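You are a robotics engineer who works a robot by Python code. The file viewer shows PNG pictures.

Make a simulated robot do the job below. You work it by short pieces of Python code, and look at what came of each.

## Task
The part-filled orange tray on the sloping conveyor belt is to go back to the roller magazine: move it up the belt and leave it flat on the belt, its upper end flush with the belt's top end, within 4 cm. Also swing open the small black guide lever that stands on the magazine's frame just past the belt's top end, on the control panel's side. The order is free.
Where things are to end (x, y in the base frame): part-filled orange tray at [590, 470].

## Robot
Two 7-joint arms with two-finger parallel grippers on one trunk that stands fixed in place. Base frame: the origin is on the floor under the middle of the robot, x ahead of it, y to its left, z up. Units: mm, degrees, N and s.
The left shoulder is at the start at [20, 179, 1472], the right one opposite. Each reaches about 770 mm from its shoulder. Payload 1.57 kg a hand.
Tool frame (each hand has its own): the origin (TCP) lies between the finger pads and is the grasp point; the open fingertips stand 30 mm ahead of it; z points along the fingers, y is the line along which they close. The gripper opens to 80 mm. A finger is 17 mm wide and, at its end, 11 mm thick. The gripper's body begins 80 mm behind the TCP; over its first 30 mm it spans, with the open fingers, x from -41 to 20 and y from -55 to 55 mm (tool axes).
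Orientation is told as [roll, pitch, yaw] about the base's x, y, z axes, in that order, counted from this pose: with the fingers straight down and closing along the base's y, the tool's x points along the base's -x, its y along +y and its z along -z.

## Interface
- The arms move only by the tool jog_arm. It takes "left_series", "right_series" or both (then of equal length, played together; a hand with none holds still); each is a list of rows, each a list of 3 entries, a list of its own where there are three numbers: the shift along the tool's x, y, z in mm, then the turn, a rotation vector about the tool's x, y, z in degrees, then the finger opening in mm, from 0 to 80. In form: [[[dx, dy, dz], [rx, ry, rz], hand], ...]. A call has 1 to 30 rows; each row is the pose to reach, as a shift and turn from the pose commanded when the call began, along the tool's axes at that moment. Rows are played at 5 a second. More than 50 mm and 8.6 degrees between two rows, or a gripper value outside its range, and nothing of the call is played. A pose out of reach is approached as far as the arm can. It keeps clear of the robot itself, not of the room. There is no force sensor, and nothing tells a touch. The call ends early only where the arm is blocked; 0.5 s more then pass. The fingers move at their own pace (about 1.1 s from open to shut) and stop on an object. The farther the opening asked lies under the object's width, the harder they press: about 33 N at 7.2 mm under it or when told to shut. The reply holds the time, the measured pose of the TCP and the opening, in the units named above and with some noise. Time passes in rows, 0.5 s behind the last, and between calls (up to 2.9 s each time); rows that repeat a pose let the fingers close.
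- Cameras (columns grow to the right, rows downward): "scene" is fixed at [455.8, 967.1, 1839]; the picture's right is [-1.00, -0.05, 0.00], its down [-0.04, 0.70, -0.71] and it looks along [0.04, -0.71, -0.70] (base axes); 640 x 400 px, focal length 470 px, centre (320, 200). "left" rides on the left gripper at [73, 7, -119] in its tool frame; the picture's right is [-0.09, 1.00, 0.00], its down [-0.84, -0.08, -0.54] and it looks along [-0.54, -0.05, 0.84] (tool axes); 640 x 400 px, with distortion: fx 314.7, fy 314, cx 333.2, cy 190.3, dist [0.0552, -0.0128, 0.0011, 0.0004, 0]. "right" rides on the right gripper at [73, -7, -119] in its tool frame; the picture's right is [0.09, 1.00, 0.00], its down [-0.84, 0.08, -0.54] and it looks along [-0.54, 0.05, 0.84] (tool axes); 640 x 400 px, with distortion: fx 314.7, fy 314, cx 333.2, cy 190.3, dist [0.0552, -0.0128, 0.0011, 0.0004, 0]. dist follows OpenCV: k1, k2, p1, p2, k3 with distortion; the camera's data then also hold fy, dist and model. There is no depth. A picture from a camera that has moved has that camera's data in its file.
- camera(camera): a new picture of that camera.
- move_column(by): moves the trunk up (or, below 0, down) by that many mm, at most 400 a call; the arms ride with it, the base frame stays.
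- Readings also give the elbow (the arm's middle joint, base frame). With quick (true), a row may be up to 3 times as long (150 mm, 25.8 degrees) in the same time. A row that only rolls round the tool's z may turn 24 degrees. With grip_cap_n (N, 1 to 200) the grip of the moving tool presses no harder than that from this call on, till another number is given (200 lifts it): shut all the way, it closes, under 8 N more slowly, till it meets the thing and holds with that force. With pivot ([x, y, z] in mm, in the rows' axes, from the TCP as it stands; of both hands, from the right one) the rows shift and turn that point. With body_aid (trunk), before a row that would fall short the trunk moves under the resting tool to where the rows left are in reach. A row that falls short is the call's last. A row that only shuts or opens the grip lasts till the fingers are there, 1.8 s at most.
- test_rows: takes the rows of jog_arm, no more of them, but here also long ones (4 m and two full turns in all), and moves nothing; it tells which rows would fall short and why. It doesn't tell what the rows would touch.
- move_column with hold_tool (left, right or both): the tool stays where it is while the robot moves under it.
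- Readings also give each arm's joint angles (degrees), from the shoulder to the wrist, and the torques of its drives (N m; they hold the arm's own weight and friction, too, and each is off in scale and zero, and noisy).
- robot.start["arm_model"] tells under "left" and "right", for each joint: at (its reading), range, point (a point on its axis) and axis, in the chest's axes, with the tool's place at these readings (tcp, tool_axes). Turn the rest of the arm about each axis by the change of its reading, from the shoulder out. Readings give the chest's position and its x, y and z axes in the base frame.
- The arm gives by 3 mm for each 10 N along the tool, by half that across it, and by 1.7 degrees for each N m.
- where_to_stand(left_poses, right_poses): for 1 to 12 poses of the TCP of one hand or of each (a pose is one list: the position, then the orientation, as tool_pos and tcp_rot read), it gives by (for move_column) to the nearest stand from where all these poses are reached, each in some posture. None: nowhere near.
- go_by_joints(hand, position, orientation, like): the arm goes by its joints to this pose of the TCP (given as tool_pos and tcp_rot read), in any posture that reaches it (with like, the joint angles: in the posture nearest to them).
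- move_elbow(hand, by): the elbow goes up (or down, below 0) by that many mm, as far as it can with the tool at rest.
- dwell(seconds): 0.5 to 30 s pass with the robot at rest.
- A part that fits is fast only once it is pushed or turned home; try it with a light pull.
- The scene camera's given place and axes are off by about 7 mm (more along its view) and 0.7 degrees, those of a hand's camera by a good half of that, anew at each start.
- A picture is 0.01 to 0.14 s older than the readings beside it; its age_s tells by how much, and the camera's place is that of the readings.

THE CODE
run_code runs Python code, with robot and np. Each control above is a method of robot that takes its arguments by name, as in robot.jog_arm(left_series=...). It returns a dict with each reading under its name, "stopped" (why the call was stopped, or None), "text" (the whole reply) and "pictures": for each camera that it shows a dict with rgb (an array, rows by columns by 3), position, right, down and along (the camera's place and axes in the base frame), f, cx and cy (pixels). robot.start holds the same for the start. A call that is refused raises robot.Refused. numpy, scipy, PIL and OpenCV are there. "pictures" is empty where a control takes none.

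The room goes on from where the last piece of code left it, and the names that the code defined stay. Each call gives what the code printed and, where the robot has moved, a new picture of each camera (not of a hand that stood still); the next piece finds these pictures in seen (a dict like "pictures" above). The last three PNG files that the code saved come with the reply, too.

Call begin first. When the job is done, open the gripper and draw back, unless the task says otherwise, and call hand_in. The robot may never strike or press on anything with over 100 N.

Request:
begin()

```text
The code runs in /workdir/runs/start0.
time: 0.0
left_tool_pos: [268.0, 381.2, 1389.3]
left_tcp_rot: [0.0, 0.0, 0.0]
left_finger_gap: 80.1
left_joint angles: [25.2, 105.2, -8.9, 116.6, 110.1, -98.6, 23.6]
left_joint torques: [4.78, 8.8, 5.08, -0.8, 0.12, 0.06, -0.01]
left_elbow: [16.3, 460.5, 1548.5]
right_tool_pos: [398.9, 44.1, 1312.9]
right_tcp_rot: [0.0, 0.0, 0.0]
right_finger_gap: 80.1
right_joint angles: [101.2, 11.4, -94.5, 87.9, -79.0, 88.2, -104.1]
right_joint torques: [13.65, 1.34, 5.16, -0.96, -0.03, 0.04, 0.06]
right_elbow: [307.4, -208.9, 1525.6]
trunk travel left (down, up): [-525.0, 45.0]
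chest position: [0.2, -0.4, 1471.6]
chest axes: [[1.0, 0.0, 0.0], [0.0, 1.0, 0.0], [0.0, 0.0, 1.0]]
at 0 s; pictures: scene, right, left
```

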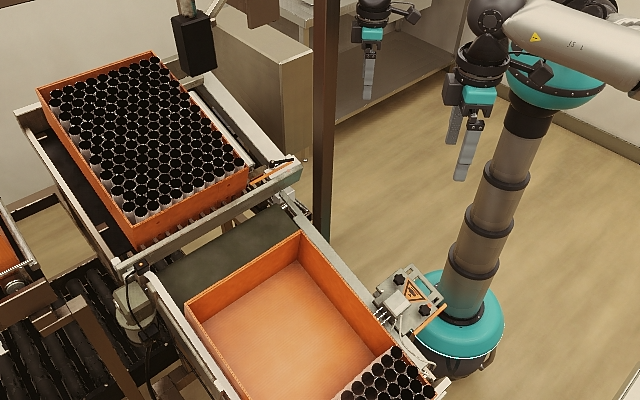

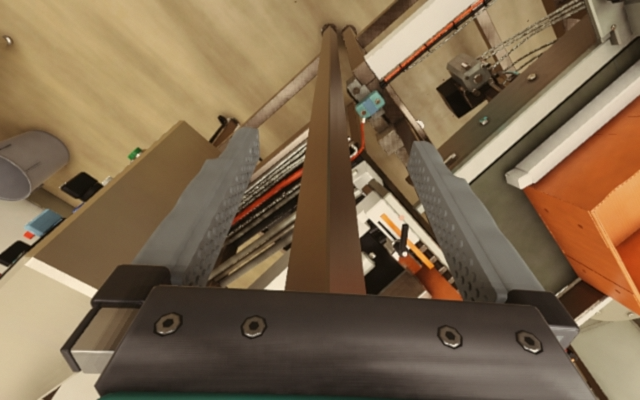

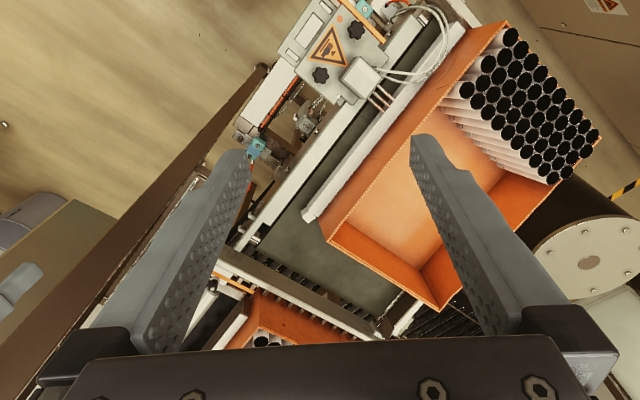

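```python
from PIL import Image
import json
for k,v in robot.start.items():
    if k not in('pictures','text'): print(k, v)
P0=robot.start['pictures']
for n,p in P0.items():
    print(n,{k:v for k,v in p.items() if k!='rgb'})
    Image.fromarray(p['rgb']).resize((1600,1000),Image.LANCZOS).save(f'{n}0.png')
```

```text
stopped None
time 0.0
left_tool_pos [268.0, 381.2, 1389.3]
left_tcp_rot [0.0, 0.0, 0.0]
left_finger_gap 80.1
left_joint angles [25.2, 105.2, -8.9, 116.6, 110.1, -98.6, 23.6]
left_joint torques [4.78, 8.8, 5.08, -0.8, 0.12, 0.06, -0.01]
left_elbow [16.3, 460.5, 1548.5]
right_tool_pos [398.9, 44.1, 1312.9]
right_tcp_rot [0.0, 0.0, 0.0]
right_finger_gap 80.1
right_joint angles [101.2, 11.4, -94.5, 87.9, -79.0, 88.2, -104.1]
right_joint torques [13.65, 1.34, 5.16, -0.96, -0.03, 0.04, 0.06]
right_elbow [307.4, -208.9, 1525.6]
trunk travel left (down, up) [-525.0, 45.0]
chest position [0.2, -0.4, 1471.6]
chest axes [[1.0, 0.0, 0.0], [0.0, 1.0, 0.0], [0.0, 0.0, 1.0]]
arm_model {'left': {'at': [25.24, 105.17, -8.93, 116.6, 110.09, -98.59, 23.61], 'range': [[-66.0, 170.0], [-23.0, 147.0], [-147.0, 147.0], [2.0, 144.0], [-164.0, 164.0], [-115.0, 115.0], [-172.0, 172.0]], 'point': [[20.0, 113.2, 0.0], [20.0, 179.2, 0.0], [10.3, 263.5, 20.7], [14.6, 461.4, 77.0], [101.9, 452.3, 99.5], [267.5, 380.0, 126.8], [267.5, 379.9, 71.8]], 'axis': [[0.0, -1.0, 0.0], [0.9045, 0.0, 0.4264], [0.1116, -0.9651, -0.2368], [0.2661, 0.2586, -0.9286], [-0.9061, 0.3959, -0.1494], [-0.4004, -0.9164, 0.0], [-0.0001, 0.0, 1.0]], 'slides': [False, False, False, False, False, False, False], 'tcp': [267.5, 379.9, -83.2], 'tool_axes': [[-1.0, -0.0002, -0.0001], [-0.0002, 1.0, 0.0], [0.0001, 0.0, -1.0]]}, 'right': {'at': [101.16, 11.4, -94.45, 87.9, -78.99, 88.22, -104.09], 'range': [[-66.0, 170.0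], [-23.0, 147.0], [-147.0, 147.0], [2.0, 144.0], [-164.0, 164.0], [-115.0, 115.0], [-172.0, 172.0]], 'point': [[20.0, -113.2, 0.0], [20.0, -179.2, 0.0], [104.0, -196.5, 16.6], [306.0, -209.1, 54.2], [353.9, -132.3, 56.9], [398.4, 44.8, 51.2], [398.4, 44.8, -3.8]], 'axis': [[0.0, -1.0, 0.0], [0.1935, 0.0, -0.9811], [0.9617, -0.1977, 0.1897], [-0.1779, 0.0761, 0.9811], [0.2435, 0.9694, -0.031], [-0.9699, 0.2436, 0.0], [0.0, 0.0, -1.0]], 'slides': [False, False, False, False, False, False, False], 'tcp': [398.4, 44.8, -158.8], 'tool_axes': [[-1.0, 0.0001, 0.0], [0.0001, 1.0, 0.0], [0.0, 0.0, -1.0]]}}
scene {'position': array([ 455.8,  967.1, 1839. ]), 'right': array([-0.9985, -0.0544,  0.    ]), 'down': array([-0.0383,  0.7033, -0.7099]), 'along': array([ 0.0386, -0.7088, -0.7043]), 'f': 470.2, 'cx': 320.0, 'cy': 200.0, 'age_s': 0.029}
right {'position': array([ 325.9,   38. , 1432.8]), 'right': array([-9.110e-02,  9.959e-01,  6.000e-04]), 'down': array([0.8361, 0.0761, 0.5432]), 'along': array([ 0.5409,  0.05  , -0.8396]), 'f': 314.7, 'cx': 333.2, 'cy': 190.3, 'fy': 314.0, 'dist': array([ 0.0552, -0.0128,  0.0011,  0.0004,  0.    ]), 'model': 'radial', 'age_s': 0.048}
left {'position': array([ 194.7,  386.8, 1508.1]), 'right': array([0.0935, 0.9956, 0.0012]), 'down': array([ 0.8373, -0.0793,  0.541 ]), 'along': array([ 0.5387, -0.0497, -0.841 ]), 'f': 314.7, 'cx': 333.2, 'cy': 190.3, 'fy': 314.0, 'dist': array([ 0.0552, -0.0128,  0.0011,  0.0004,  0.    ]), 'model': 'radial', 'age_s': 0.035}
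at 0 s; pictures: scene0.png, right0.png, left0.png
```

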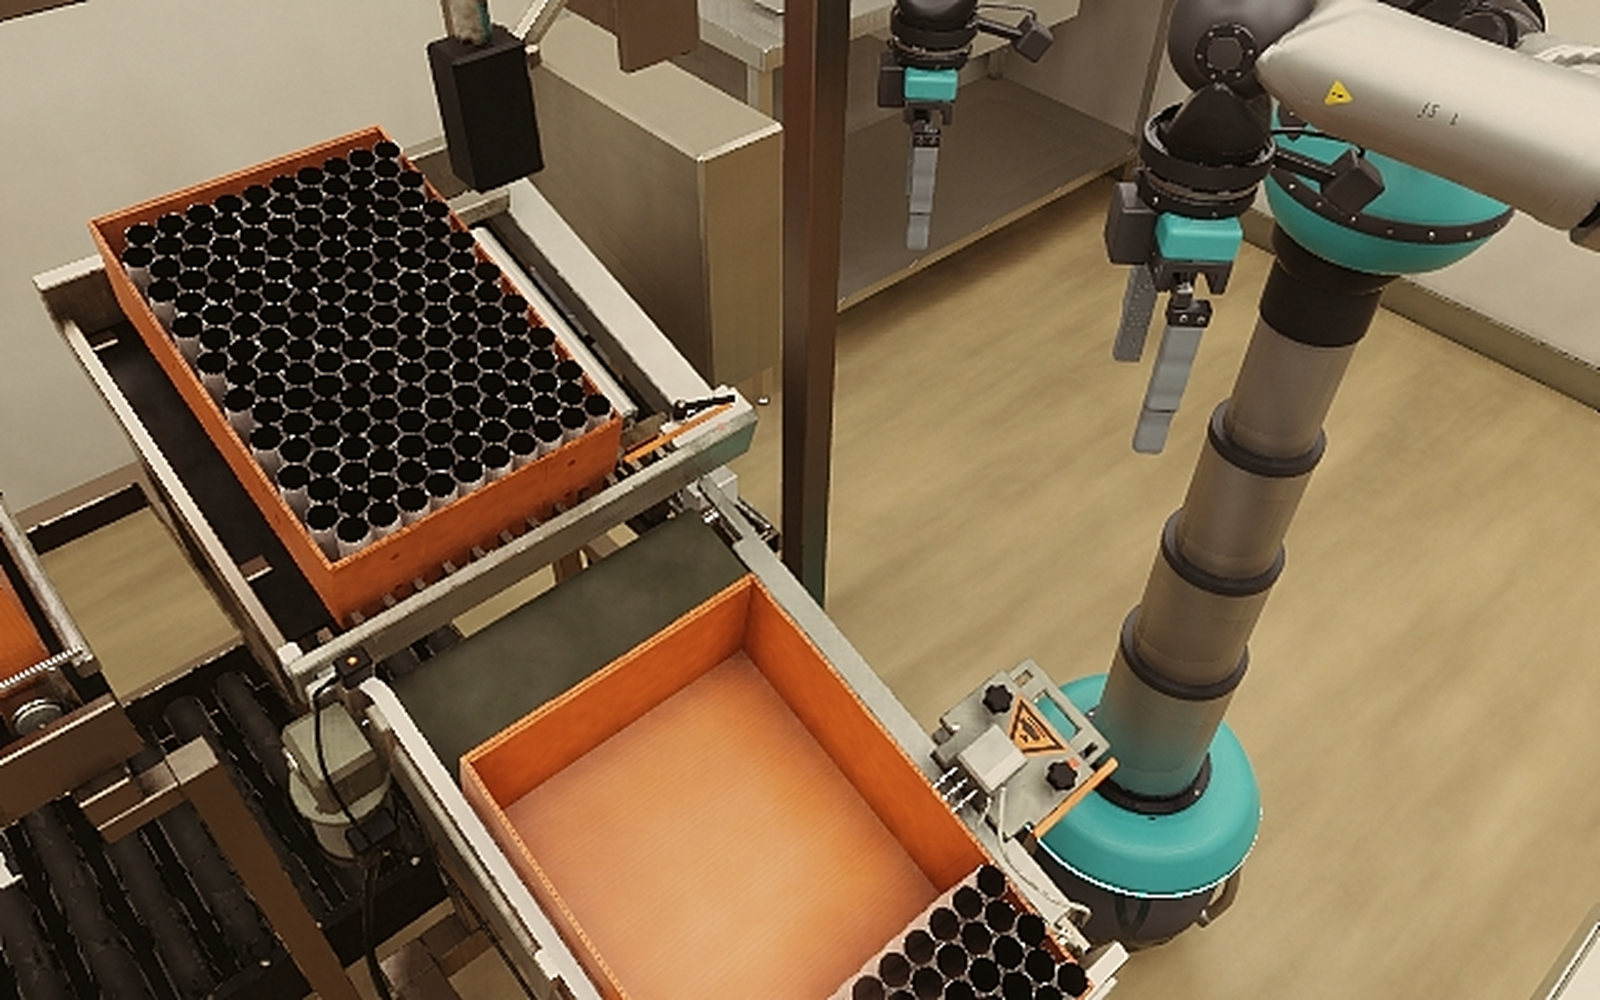

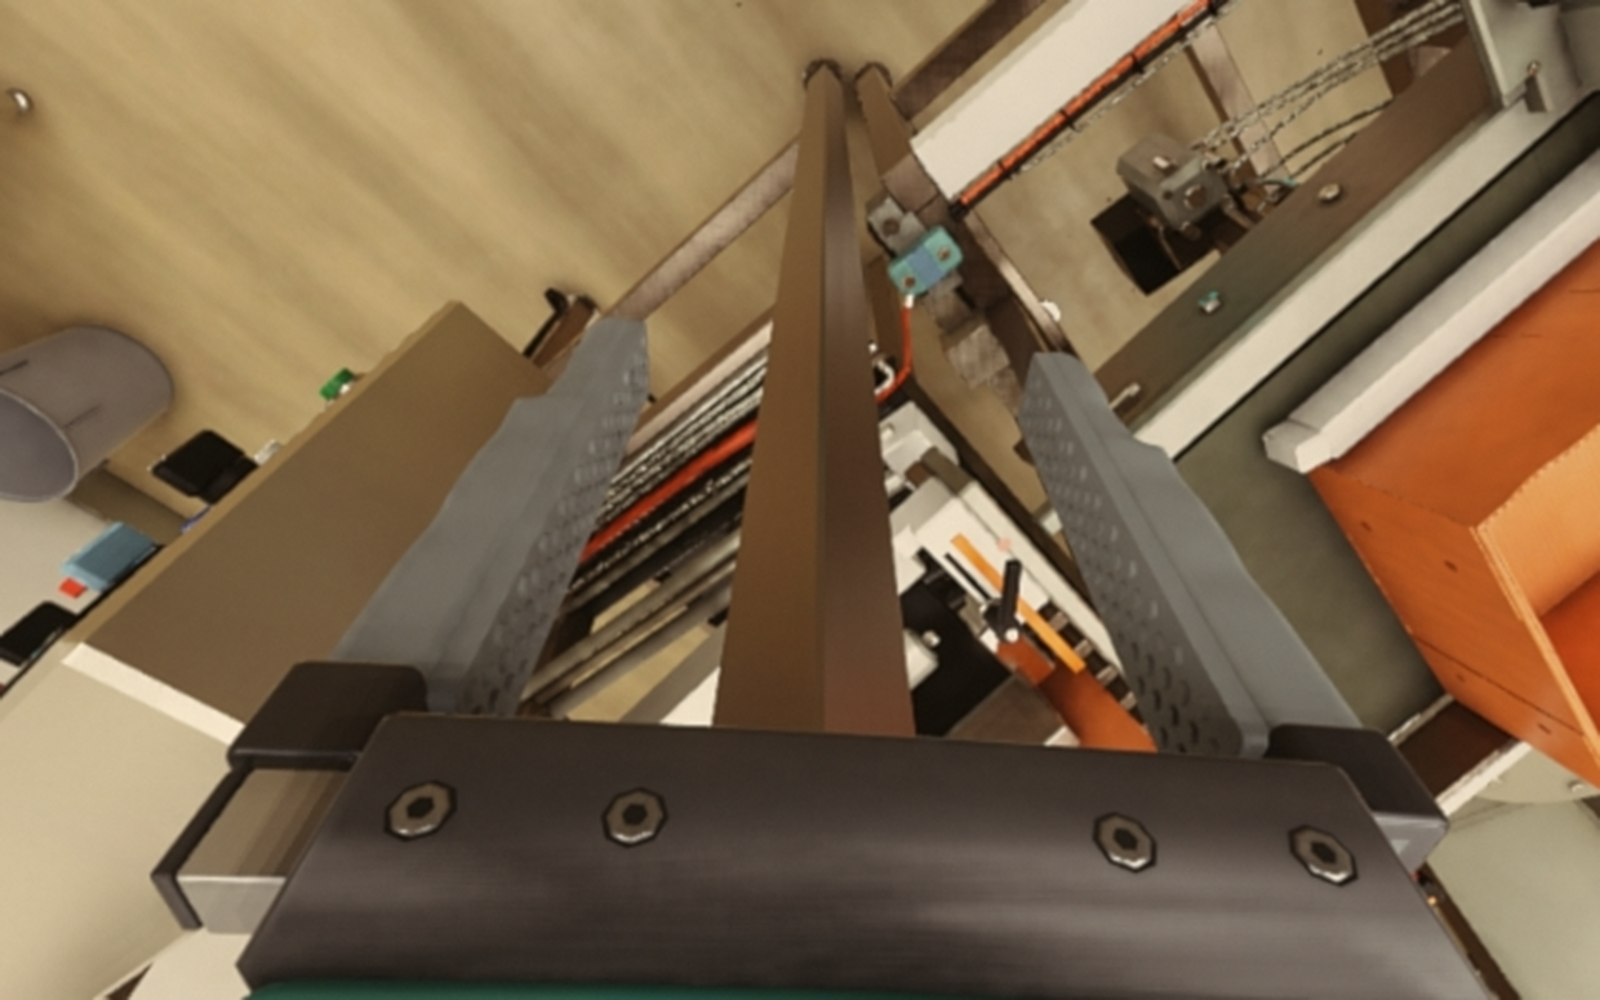

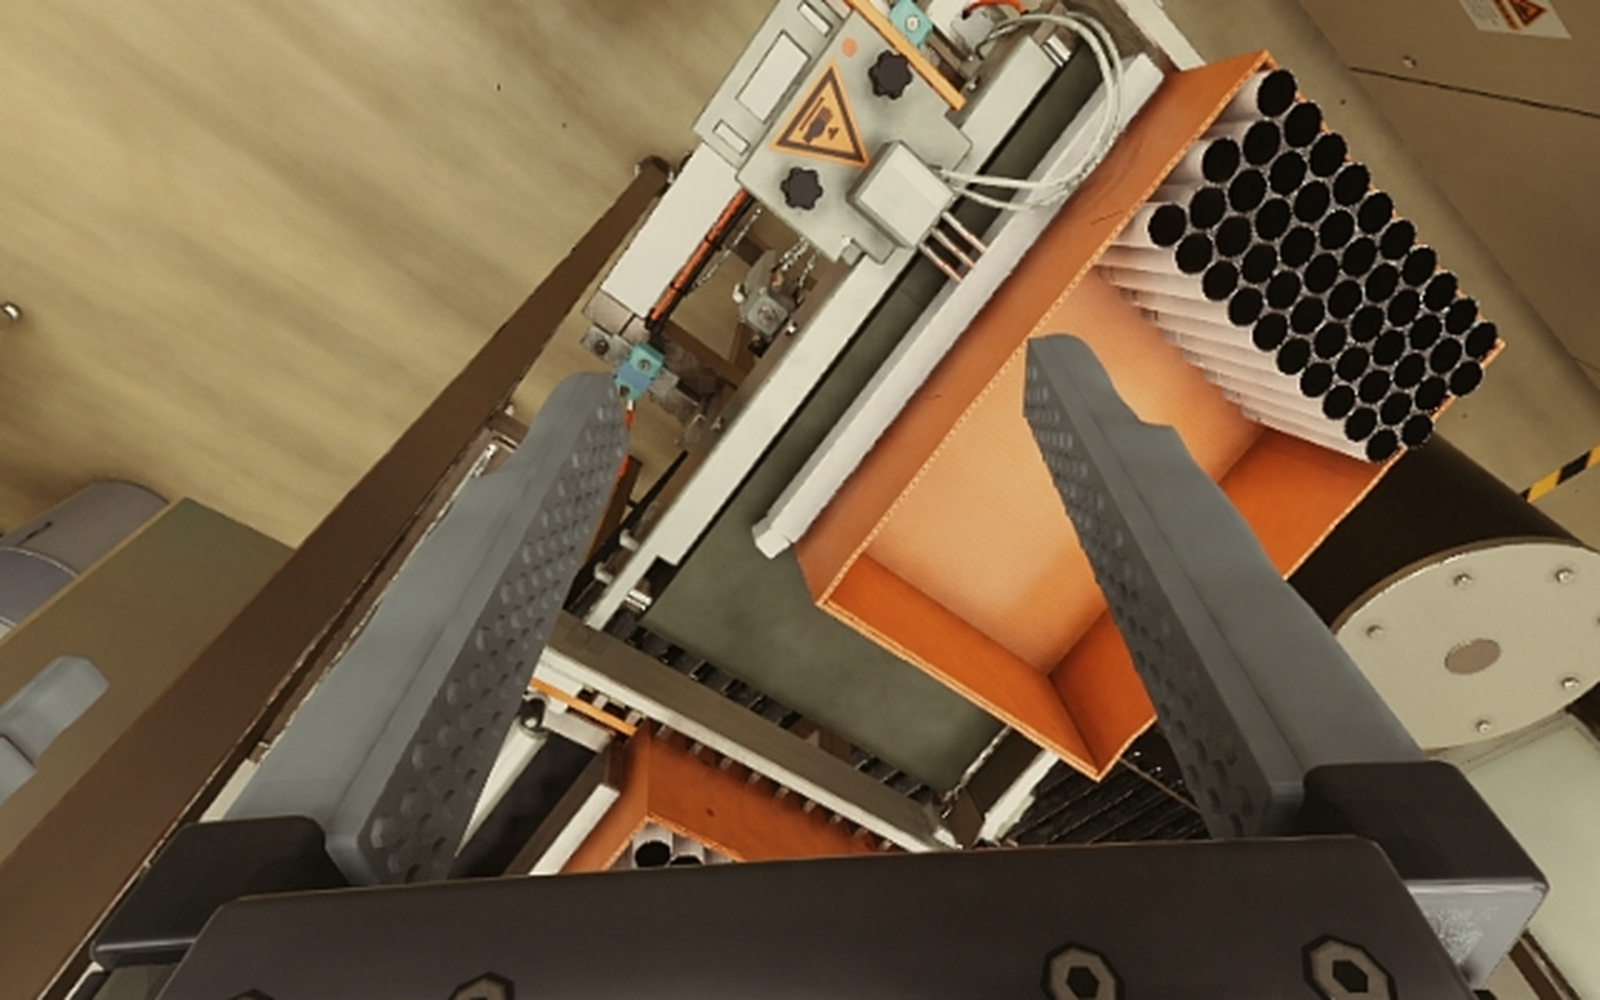

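```python
import cv2
from scipy.spatial.transform import Rotation as Rot
np.set_printoptions(precision=1,suppress=True,linewidth=160)
def Kd(p):
    K=np.array([[p['f'],0,p['cx']],[0,p.get('fy',p['f']),p['cy']],[0,0,1.]])
    d=np.array(p.get('dist',np.zeros(5)),float)
    return K,d
def Rc(p):
    R=np.array([p['right'],p['down'],p['along']],float).T
    u,s,vt=np.linalg.svd(R); return u@vt
def ray(p,uv,s=1.0):
    K,d=Kd(p)
    uv=(np.array(uv,float)+0.5)/s-0.5 if s!=1 else np.array(uv,float)
    n=cv2.undistortPoints(uv.reshape(1,1,2),K,d).ravel()
    v=Rc(p)@np.array([n[0],n[1],1.]); return np.array(p['position'],float),v/np.linalg.norm(v)
def proj(p,X):
    K,d=Kd(p); X=np.atleast_2d(np.array(X,float))
    Xc=(X-np.array(p['position']))@Rc(p)
    uv,_=cv2.projectPoints(Xc,np.zeros(3),np.zeros(3),K,d); return uv.reshape(-1,2)
def tri(*rays):
    A=np.zeros((3,3));b=np.zeros(3)
    for o,v in rays:
        M=np.eye(3)-np.outer(v,v);A+=M;b+=M@o
    X=np.linalg.solve(A,b)
    return X,np.array([np.linalg.norm(np.cross(X-o,v)) for o,v in rays])
def onz(r,z):
    o,v=r; return o+v*(z-o[2])/v[2]
S,L,R_=P0['scene'],P0['left'],P0['right']
s=2.5
print('tray up near',tri(ray(S,(756,577),s),ray(L,(820,603),s),ray(R_,(1477,530),s)))
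print('tray up far',tri(ray(S,(463,760),s),ray(L,(1098,780),s)))
print('tray floor near',tri(ray(S,(745,650),s),ray(L,(865,553),s)))
print('tray floor far',tri(ray(S,(503,808),s),ray(L,(1048,672),s)))
print('lever piv',tri(ray(S,(680,408),s),ray(R_,(1012,632),s)))
print('lever tip',tri(ray(S,(735,398),s),ray(R_,(1013,562),s)))
print('knob1',tri(ray(S,(997,697),s),ray(L,(802,188),s)))
print('knob2',tri(ray(S,(1061,775),s),ray(L,(890,74),s)))
print('belt corner near',tri(ray(S,(697,510),s),ray(L,(640,622),s)))
print('belt corner far',tri(ray(S,(390,682),s),ray(L,(945,792),s)))
print('full tray corner',tri(ray(S,(617,420),s),ray(L,(648,817),s)))
print('first tube',tri(ray(S,(991,880),s),ray(L,(1168,224),s)))
print('orange strip',tri(ray(S,(730,407),s),ray(R_,(957,538),s)),tri(ray(S,(625,461),s),ray(R_,(1080,668),s),ray(L,(632,730),s)))
```

```text
tray up near (array([ 522.7,  348.9, 1137.4]), array([2.4, 2. , 3.9]))
tray up far (array([ 712.3,  531.3, 1139.8]), array([1.3, 1.3]))
tray floor near (array([ 533.5,  377.2, 1079.8]), array([0.2, 0.2]))
tray floor far (array([ 703.2,  515.4, 1046.3]), array([4.3, 4.3]))
lever piv (array([ 607. ,  153.3, 1139.3]), array([5.1, 5.1]))
lever tip (array([ 557.2,  142.2, 1144.7]), array([4.9, 4.9]))
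knob1 (array([313.1, 354. , 993.9]), array([5.6, 5.6]))
knob2 (array([258.9, 413.5, 969.4]), array([6.3, 6.3]))
belt corner near (array([ 594.5,  203.4, 1064.3]), array([1.2, 1.2]))
belt corner far (array([ 811.1,  425.2, 1075.5]), array([3.4, 3.4]))
full tray corner (array([ 652.3,  222.2, 1188.2]), array([1.1, 1.1]))
first tube (array([ 338.1,  559.2, 1058.3]), array([5.1, 5.1]))
orange strip (array([ 565.7,  121.2, 1116.4]), array([4.1, 4.1])) (array([ 649.6,  201.6, 1119.3]), array([6.1, 7.2, 5.3]))
at 0 s; pictures: none, as the robot has not moved
```

```python
R0=np.diag([-1.,1,-1])
def Rrpy(rpy): return Rot.from_euler('xyz',rpy,degrees=True).as_matrix()@R0
def rpyR(R): return Rot.from_matrix(R@R0.T).as_euler('xyz',degrees=True)
state={k:v for k,v in robot.start.items() if k not in('pictures','text')}
grip={'left':80,'right':80}
def upd(r):
    for k,v in r.items():
        if k not in('pictures','text'): state[k]=v
    return r
def pose(h): return np.array(state[h+'_tool_pos'],float),Rrpy(state[h+'_tcp_rot'])
def show(h):
    print(h,'t',state['time'],'pos',state[h+'_tool_pos'],'rot',state[h+'_tcp_rot'],'gap',state[h+'_finger_gap'],'stopped',state.get('stopped'))
    print('   q',state[h+'_joint angles'],'tau',state[h+'_joint torques'],'elbow',state[h+'_elbow'],'chest',state['chest position'])
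def rows_for(h,wps,step=30,astep=6,g=None):
    p0,Ra=pose(h); rows=[]; pc,Rcur=p0,Ra
    for w in wps:
        p=np.array(w[0],float); R=Rcur if w[1] is None else (w[1] if np.shape(w[1])==(3,3) else Rrpy(w[1]))
        gg=w[2] if len(w)>2 else (grip[h] if g is None else g)
        rv=Rot.from_matrix(Rcur.T@R).as_rotvec()
        n=max(1,int(np.ceil(max(np.linalg.norm(p-pc)/step,np.degrees(np.linalg.norm(rv))/astep))))
        for i in range(1,n+1):
            pi=pc+(p-pc)*i/n; Ri=Rcur@Rot.from_rotvec(rv*i/n).as_matrix()
            rows.append([[float(x) for x in Ra.T@(pi-p0)],[float(x) for x in Rot.from_matrix(Ra.T@Ri).as_rotvec(degrees=True)],float(gg)])
        pc,Rcur=p,R
    return rows
def test(h,wps,**k):
    rows=rows_for(h,wps,**k); r=robot.test_rows(**{h+'_series':rows}); print(len(rows),r['text']); return r
def move(h,wps,step=30,astep=6,g=None,quiet=False,**kw):
    rows=rows_for(h,wps,step,astep,g)
    assert len(rows)<=30,len(rows)
    r=upd(robot.jog_arm(**{h+'_series':rows},**kw)); grip[h]=rows[-1][2]
    if not quiet: show(h)
    return r
def cam(n):
    r=robot.camera(camera=n); return r['pictures'][n]
def save(p,name,box=None,s=2.5):
    im=Image.fromarray(p['rgb'])
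    if box: im=im.crop(box)
    im.resize((int(im.width*s),int(im.height*s)),Image.LANCZOS).save(name)
# post: intersect azimuths
for a,b in [((785,300),(745,560)),((808,300),(825,560)),((838,300),(890,560))]:
    pass
for uv in [(785,300),(808,300),(838,300),(783,10),(848,10),(782,550),(826,550)]:
    o,v=ray(S,uv,s); print('S',uv,[ (o+v*(y-o[1])/v[1]) for y in (0,50,100)])
for uv in [(745,560),(825,560),(890,560),(715,720),(912,730),(822,72)]:
    o,v=ray(R_,uv,s); print('R',uv,[ (o+v*(x-o[0])/v[0]) for x in (450,480,510)])
print(onz(ray(R_,(822,72),s),0),onz(ray(L,(652,168),s),0))
print(tri(ray(R_,(822,72),s),ray(L,(652,168),s)))
```

```text
S (785, 300) [array([ 524.1,    0. , 1158.1]), array([ 520.6,   50. , 1193.3]), array([ 517.1,  100. , 1228.5])]
S (808, 300) [array([ 501.3,    0. , 1159. ]), array([ 498.9,   50. , 1194.1]), array([ 496.6,  100. , 1229.3])]
S (838, 300) [array([ 471.5,    0. , 1160.1]), array([ 470.7,   50. , 1195.2]), array([ 469.9,  100. , 1230.3])]
S (783, 10) [array([ 523.1,    0. , 1445.1]), array([ 519.6,   50. , 1465.5]), array([ 516.1,  100. , 1485.8])]
S (848, 10) [array([ 469.7,   -0. , 1446.3]), array([ 469. ,   50. , 1466.6]), array([ 468.3,  100. , 1486.9])]
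S (782, 550) [array([531.2,   0. , 792.7]), array([527.3,  50. , 846.8]), array([523.4, 100. , 900.9])]
S (826, 550) [array([477.9,   0. , 795.8]), array([476.8,  50. , 849.8]), array([475.6, 100. , 903.7])]
R (745, 560) [array([ 450. ,   27.5, 1281.2]), array([ 480. ,   25. , 1244.5]), array([ 510. ,   22.4, 1207.8])]
R (825, 560) [array([ 450. ,   47.2, 1279. ]), array([ 480. ,   49.5, 1241.8]), array([ 510. ,   51.7, 1204.6])]
R (890, 560) [array([ 450. ,   63.7, 1277.1]), array([ 480. ,   69.9, 1239.5]), array([ 510. ,   76.2, 1201.8])]
R (715, 720) [array([ 450. ,   26.4, 1330. ]), array([ 480. ,   23.6, 1305.2]), array([ 510. ,   20.8, 1280.4])]
R (912, 730) [array([ 450. ,   64.8, 1329.6]), array([ 480. ,   71.3, 1304.6]), array([ 510. ,   77.8, 1279.7])]
R (822, 72) [array([450. ,  34.2, 243. ]), array([480. ,  33.3, -44.7]), array([ 510. ,   32.3, -332.3])]
[475.3  33.4   0. ] [468.8  33.2   0. ]
(array([473.2,  32.4,  -7.4]), array([3.1, 3.1]))
at 0 s; pictures: none, as the robot has not moved
```

```python
w=[((500,330,1385),(0,0,-45))]
test('left',w)
r=move('left',w)
A1=cam('left'); save(A1,'a.png')
```

```text
8 every row is in reach
left t 2.3 pos [499.5, 328.0, 1384.8] rot [-0.1, -0.3, -44.8] gap 80.1 stopped None
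   q [-53.3, 143.6, 39.1, 57.8, 128.6, -85.2, -38.2] tau [14.86, 3.65, 3.33, -2.3, -0.06, 0.14, -0.02] elbow [230.6, 336.4, 1600.8] chest [-0.7, 0.2, 1468.9]
at 2 s; pictures: scene, left, a.png
```

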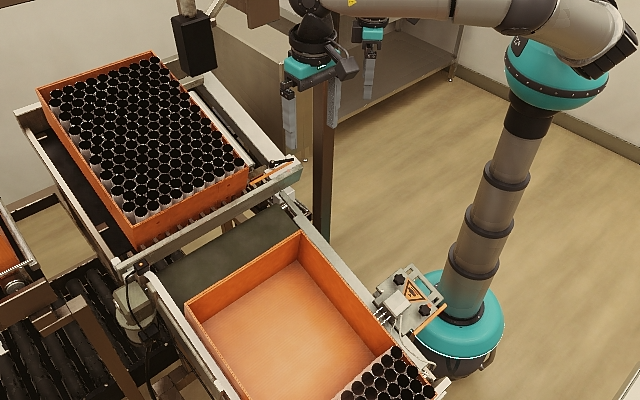

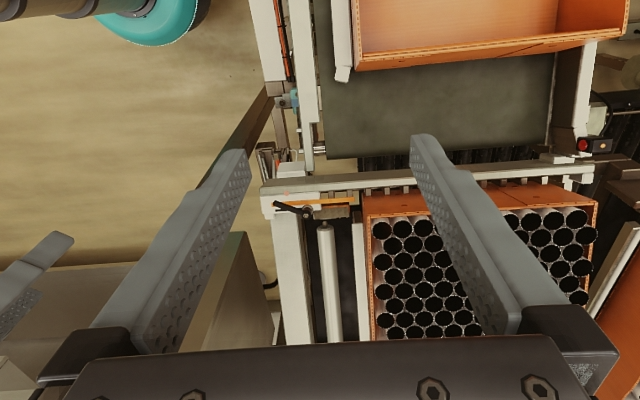

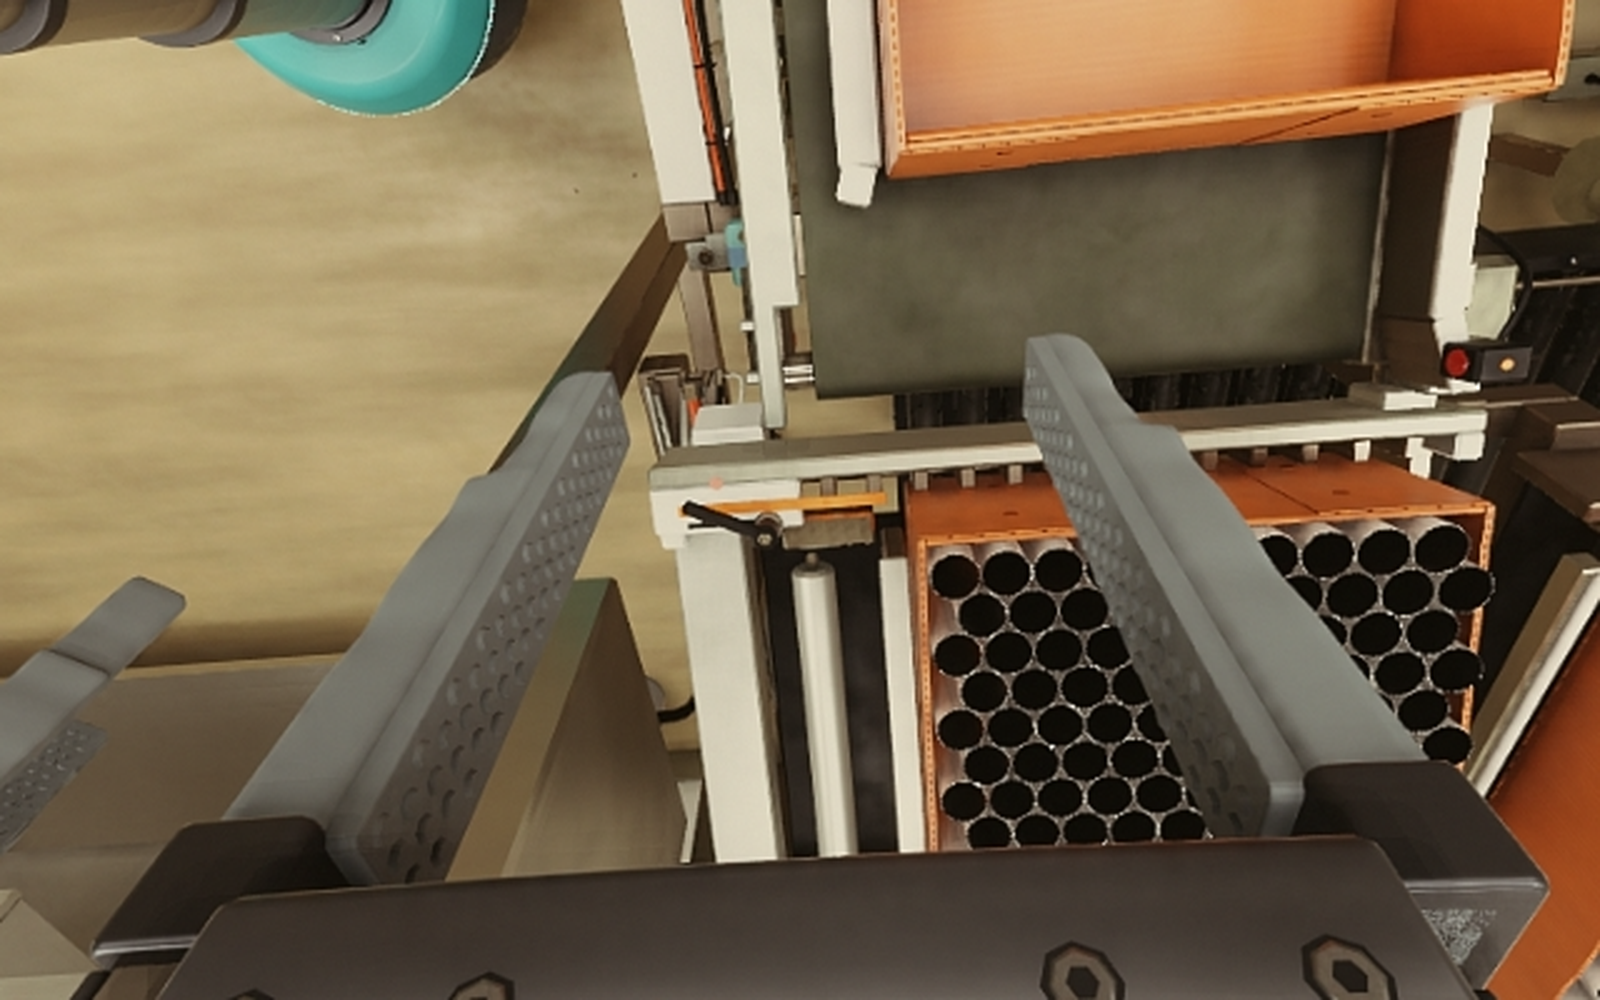

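```python
print('lever piv',tri(ray(S,(680,408),s),ray(R_,(1012,632),s),ray(A1,(765,538),s)))
print('lever tip',tri(ray(S,(735,398),s),ray(R_,(1013,562),s),ray(A1,(686,508),s)))
print('tray up near',tri(ray(S,(756,577),s),ray(L,(820,603),s),ray(R_,(1477,530),s),ray(A1,(897,150),s)))
print('tray up far',tri(ray(S,(463,760),s),ray(L,(1098,780),s),ray(A1,(1562,85),s)))
print('full tray corner',tri(ray(S,(617,420),s),ray(L,(648,817),s),ray(A1,(917,540),s)))
print('full tray corner2',tri(ray(S,(333,568),s),ray(A1,(1494,505),s)))
print('rail end',tri(ray(L,(768,555),s),ray(R_,(1280,462),s),ray(A1,(852,205),s)))
w=[((545,215,1300),(0,0,-45))]
test('left',w)
r=move('left',w)
A2=cam('left'); save(A2,'a.png')
```

```text
lever piv (array([ 603.5,  150.4, 1141.4]), array([7.5, 5.1, 6. ]))
lever tip (array([ 554.5,  140.4, 1146.5]), array([6.7, 4.4, 4.4]))
tray up near (array([ 520.7,  349.1, 1137.9]), array([4.3, 3.1, 2.3, 4.5]))
tray up far (array([ 708.7,  533.6, 1142.1]), array([3.7, 2.6, 4.5]))
full tray corner (array([ 648. ,  223.2, 1188. ]), array([3.7, 3.5, 6.4]))
full tray corner2 (array([ 824.9,  414.9, 1199.5]), array([3.2, 3.2]))
rail end (array([ 534.1,  305.6, 1063.6]), array([6.5, 4. , 4.6]))
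5 left hand would fall short: row 4, 5 (row 4: joint 1, 2 at its end (1 is at the shoulder); short by 30.0 mm and 0.0 degrees; another posture of the arm reaches the last pose; with body_aid the robot looks for a place from which the rows are in reach)
left t 3.6 pos [524.6, 262.3, 1333.6] rot [0.3, 0.2, -44.9] gap 80.1 stopped None
   q [-66.3, 146.9, 55.2, 58.7, 117.6, -83.3, -27.2] tau [16.24, 1.69, 3.98, -1.41, 0.14, 0.15, -0.08] elbow [260.4, 319.9, 1560.6] chest [1.2, 0.4, 1472.1]
at 4 s; pictures: scene, left, a.png
```

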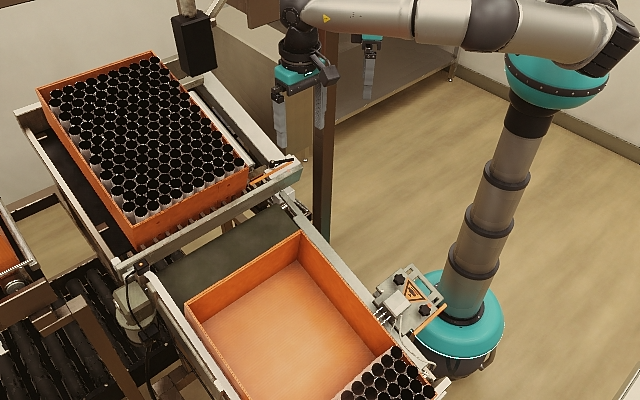

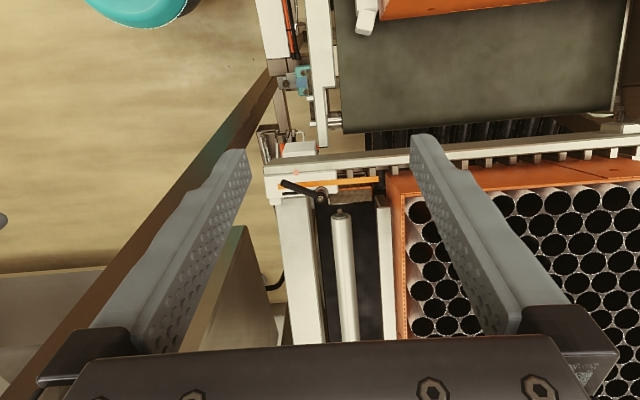

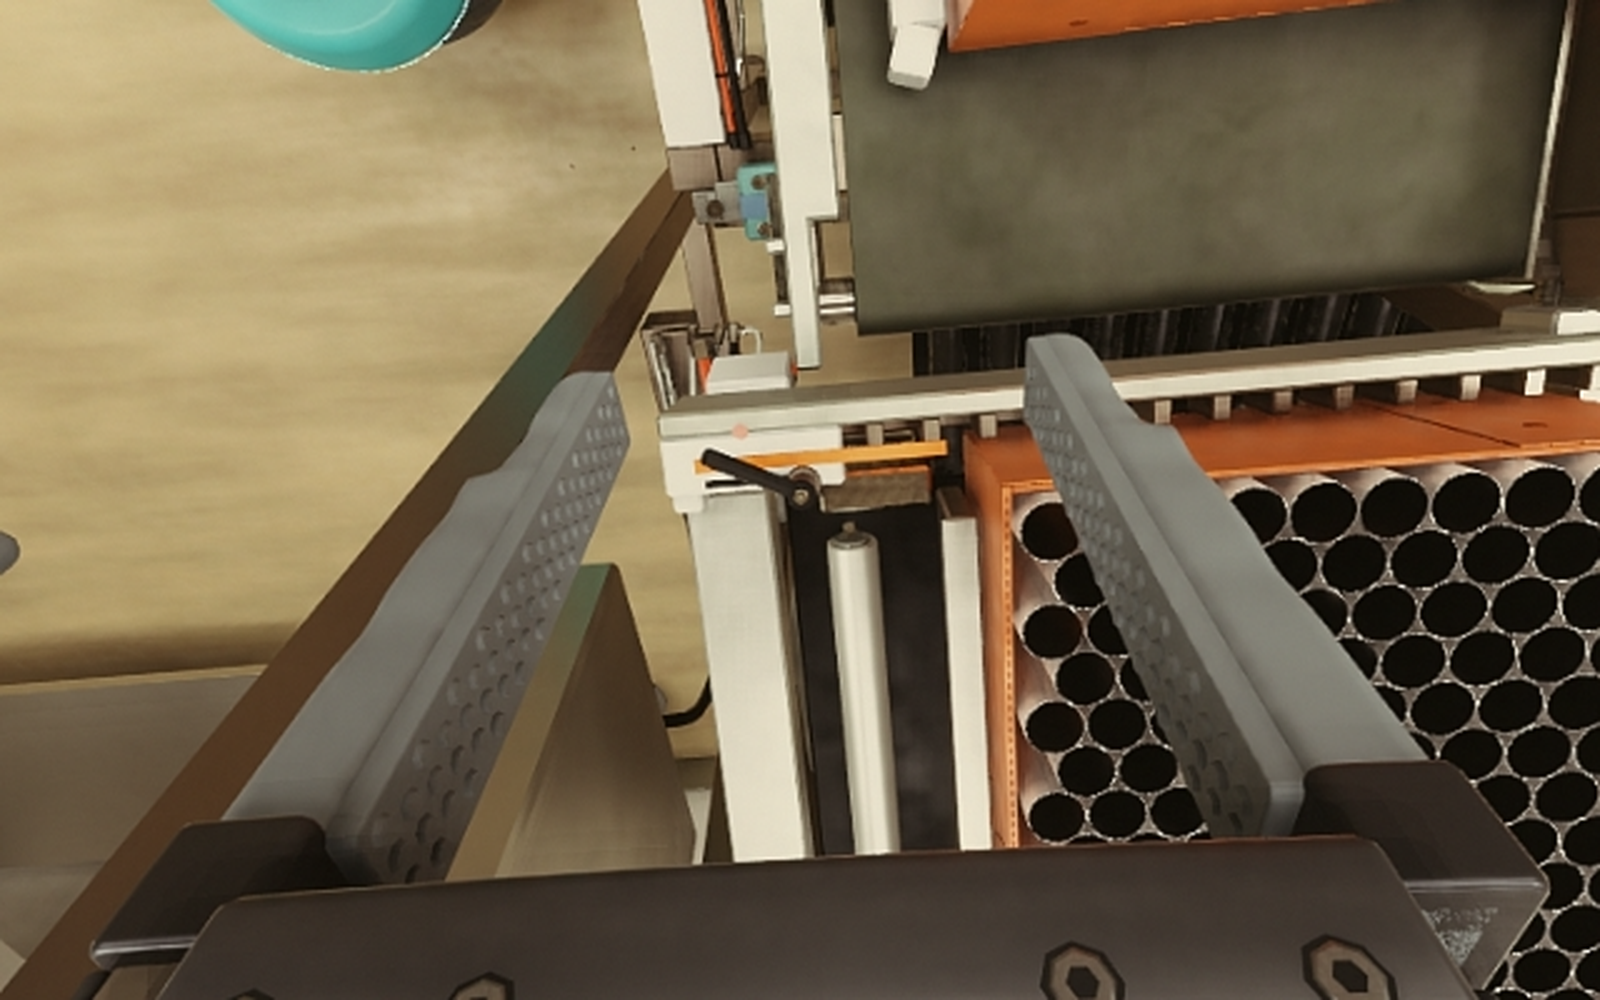

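```python
from scipy.optimize import least_squares
AM=robot.start['arm_model']
def fk(h,q,chest=None,full=False):
    m=AM[h]; chest=np.array(state['chest position'] if chest is None else chest,float)
    R=np.eye(3); t=np.zeros(3); pts=[]
    for i in range(7):
        a=np.array(m['axis'][i]);a/=np.linalg.norm(a); p=np.array(m['point'][i])
        pts.append(R@p+t+chest)
        Ri=Rot.from_rotvec(a*np.radians(q[i]-m['at'][i])).as_matrix()
        t=t+R@(p-Ri@p); R=R@Ri
    P=R@np.array(m['tcp'])+t+chest; Rt=R@np.array(m['tool_axes']).T
    return (P,Rt,np.array(pts)) if full else (P,Rt)
print(fk('left',state['left_joint angles'],full=True))
def ik(h,P,R,q0,chest=None,w=0.02):
    rg=np.array(AM[h]['range']); q0=np.clip(q0,rg[:,0]+.1,rg[:,1]-.1)
    def f(q):
        p,r=fk(h,q,chest); return np.r_[p-P,Rot.from_matrix(r@R.T).as_rotvec(degrees=True)*3,w*(q-q0)]
    r=least_squares(f,q0,bounds=(rg[:,0],rg[:,1]),max_nfev=60); return r.x,np.linalg.norm(r.fun[:6])
def sols(h,P,rpy,chest=None,n=30):
    rg=np.array(AM[h]['range']); out=[]; rs=np.random.RandomState(0)
    for i in range(n):
        q,e=ik(h,np.array(P,float),Rrpy(rpy),rs.uniform(rg[:,0],rg[:,1]),chest,w=0.005)
        if e<1.5: out.append((min((q-rg[:,0]).min(),(rg[:,1]-q).min()),q,fk(h,q,chest,True)[2][3]))
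    out.sort(key=lambda x:-x[0]); return out
for P,rpy in [((575,145,1170),(0,0,-45)),((615,440,1130),(0,0,45)),((615,440,1130),(0,0,-135)),((700,350,1150),(0,0,45))]:
    for cz in (1472,1350):
        print(P,rpy,cz)
        for m,q,e in sols('left',P,rpy,(0,0,cz),n=20)[:4]: print('  ',round(m),q,e)
save(A2,'b.png',(260,150,400,240),10)
```

```text
(array([ 526.2,  262. , 1332. ]), array([[-0.7,  0.7,  0. ],
       [ 0.7,  0.7,  0. ],
       [ 0. ,  0. , -1. ]]), array([[  21.2,  113.6, 1472.1],
       [  21.2,  179.6, 1472.1],
       [  88.2,  227.3, 1501.5],
       [ 262.7,  319.2, 1560.4],
       [ 353.2,  316.4, 1563.5],
       [ 526. ,  260.8, 1542. ],
       [ 526. ,  261.1, 1487. ]]))
(575, 145, 1170) (0, 0, -45) 1472
   10 [ 77.1   1.  -52.6  11.8  51.3 -84.3 -36.6] [ 308.   162.  1423.8]
   10 [ 80.1  -9.1  85.4  11.8  95.   80.9 132.3] [ 308.   160.7 1424.2]
   10 [  82.2    1.9 -106.3   11.8  -75.3   78.8  144.6] [ 308.2  162.1 1424.4]
   10 [ 84.5  -7.6 133.6  11.8  47.1  76.2 134. ] [ 308.1  161.1 1424.6]
(575, 145, 1170) (0, 0, -45) 1350
   19 [  96.9    9.5 -106.2   28.3  -73.5   88.9  152.6] [ 310.5  200.6 1377. ]
   12 [  84.     6.6  -47.9   28.4   49.9 -102.8  -30.2] [ 312.1  191.9 1338.4]
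   12 [  83.6    6.2  -45.5   28.4   47.5 -103.2  -30.6] [ 312.1  190.8 1337.1]
   12 [  83.4    6.   -44.1   28.4   46.1 -103.5  -30.9] [ 312.   190.1 1336.4]
(615, 440, 1130) (0, 0, 45) 1472
(615, 440, 1130) (0, 0, 45) 1350
(615, 440, 1130) (0, 0, -135) 1472
(615, 440, 1130) (0, 0, -135) 1350
(700, 350, 1150) (0, 0, 45) 1472
(700, 350, 1150) (0, 0, 45) 1350
at 4 s; pictures: b.png
```

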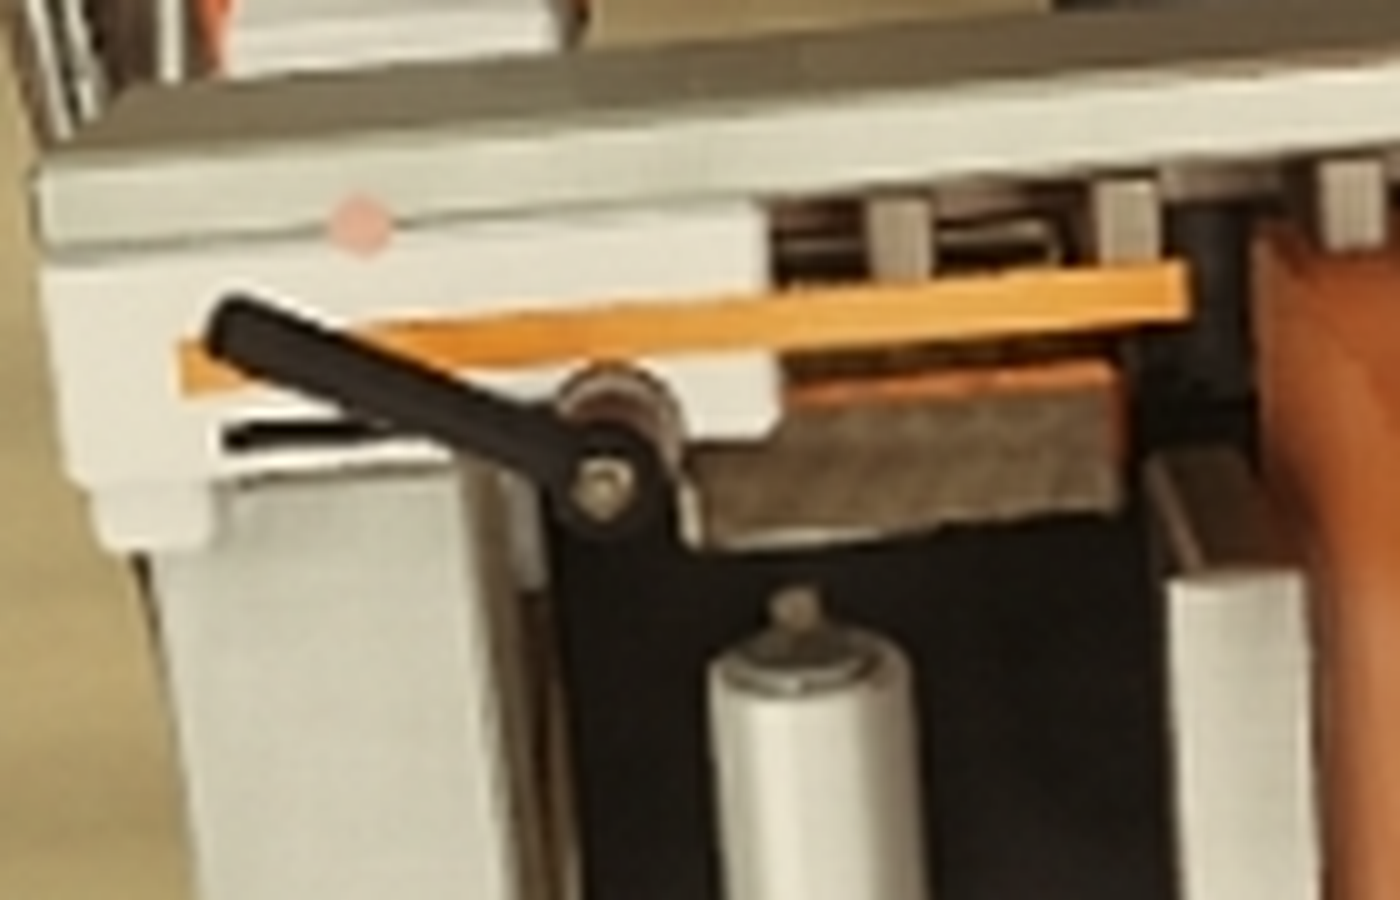

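```python
# tray rim rectangle fit
def traypts(x):
    c=x[:3];yaw,sl,Ln,W=x[3:7]
    u=np.array([np.cos(np.radians(yaw))*np.cos(np.radians(sl)),np.sin(np.radians(yaw))*np.cos(np.radians(sl)),np.sin(np.radians(sl))])
    v=np.array([-np.sin(np.radians(yaw)),np.cos(np.radians(yaw)),0])
    return {'un':c+u*Ln/2-v*W/2,'uf':c+u*Ln/2+v*W/2,'ln':c-u*Ln/2-v*W/2,'lf':c-u*Ln/2+v*W/2},u,v
obs=[(S,'un',(756,575)),(S,'uf',(461,760)),(L,'un',(817,604)),(L,'uf',(1099,782)),(L,'ln',(1268,50)),(L,'lf',(1505,343)),(A1,'un',(893,152)),(A1,'uf',(1564,88)),(R_,'un',(1473,530))]
def px(uv,s=2.5): return (np.array(uv,float)+.5)/s-.5
def f(x):
    T,u,v=traypts(x); return np.concatenate([proj(p,T[k])[0]-px(uv) for p,k,uv in obs])
r=least_squares(f,[480,570,1090,-45,15,380,263]); print(r.x,r.fun); T,u,v=traypts(r.x); print(T,u*100,v*100)
trayx=r.x
print('belt near corner',tri(ray(A1,(817,400),s),ray(A2,(858,335),s),ray(L,(640,622),s),ray(S,(697,510),s)))
print('belt far corner',tri(ray(A1,(1362,358),s),ray(A2,(1526,278),s),ray(L,(950,792),s)))
print('tray bottom near',tri(ray(A1,(888,178),s),ray(A2,(950,52),s),ray(R_,(1308,475),s)))
print('panel top',tri(ray(S,(781,126),s),ray(R_,(457,302),s)),tri(ray(S,(781,126),s),ray(R_,(67,660),s)),tri(ray(S,(700,160),s),ray(R_,(250,725),s)))
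print('sensor',tri(ray(S,(352,661),s),ray(A1,(1507,364),s)))
print('lever piv',tri(ray(S,(680,408),s),ray(R_,(1012,632),s),ray(A1,(765,538),s),ray(A2,(801,495),s)))
print('lever tip',tri(ray(S,(735,398),s),ray(R_,(1013,562),s),ray(A1,(686,508),s),ray(A2,(706,457),s)))
save(S,'b.png',(230,140,330,220),12)
save(R_,'a.png',(350,190,450,290),10)
```

```text
[ 483.6  575.5 1078.2  -45.6   18.2  394.   269.1] [ 3.3 -0.3  1.4  3.1  0.8 -2.5  1.9 -0.9 -1.1 -1.1  0.6  0.8  1.9  2.7 -0.9  2.9  2.   1.3]
{'un': array([ 518.6,  347.6, 1139.6]), 'uf': array([ 710.8,  536. , 1139.6]), 'ln': array([ 256.5,  615. , 1016.8]), 'lf': array([ 448.6,  803.3, 1016.8])} [ 66.5 -67.9  31.2] [71.4 70.   0. ]
belt near corner (array([ 592.1,  203.7, 1065.2]), array([2.3, 1.2, 2.1, 2.3]))
belt far corner (array([ 822.5,  432.8, 1065.2]), array([1.4, 2.1, 0.8]))
tray bottom near (array([ 539.7,  326.8, 1054.7]), array([3. , 1.4, 4.5]))
panel top (array([ 468.1,  -60.2, 1274.6]), array([71.5, 71.5])) (array([ 539.5, -189.6, 1245. ]), array([0.8, 0.8])) (array([ 626.9, -187.3, 1201.7]), array([3.3, 3.3]))
sensor (array([ 807. ,  462.8, 1152.2]), array([4.2, 4.2]))
lever piv (array([ 602.5,  149.5, 1141.7]), array([8.5, 5.2, 4.7, 3. ]))
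lever tip (array([ 553.8,  140. , 1146.7]), array([7.4, 4.2, 3.6, 1.9]))
at 4 s; pictures: b.png, a.png
```

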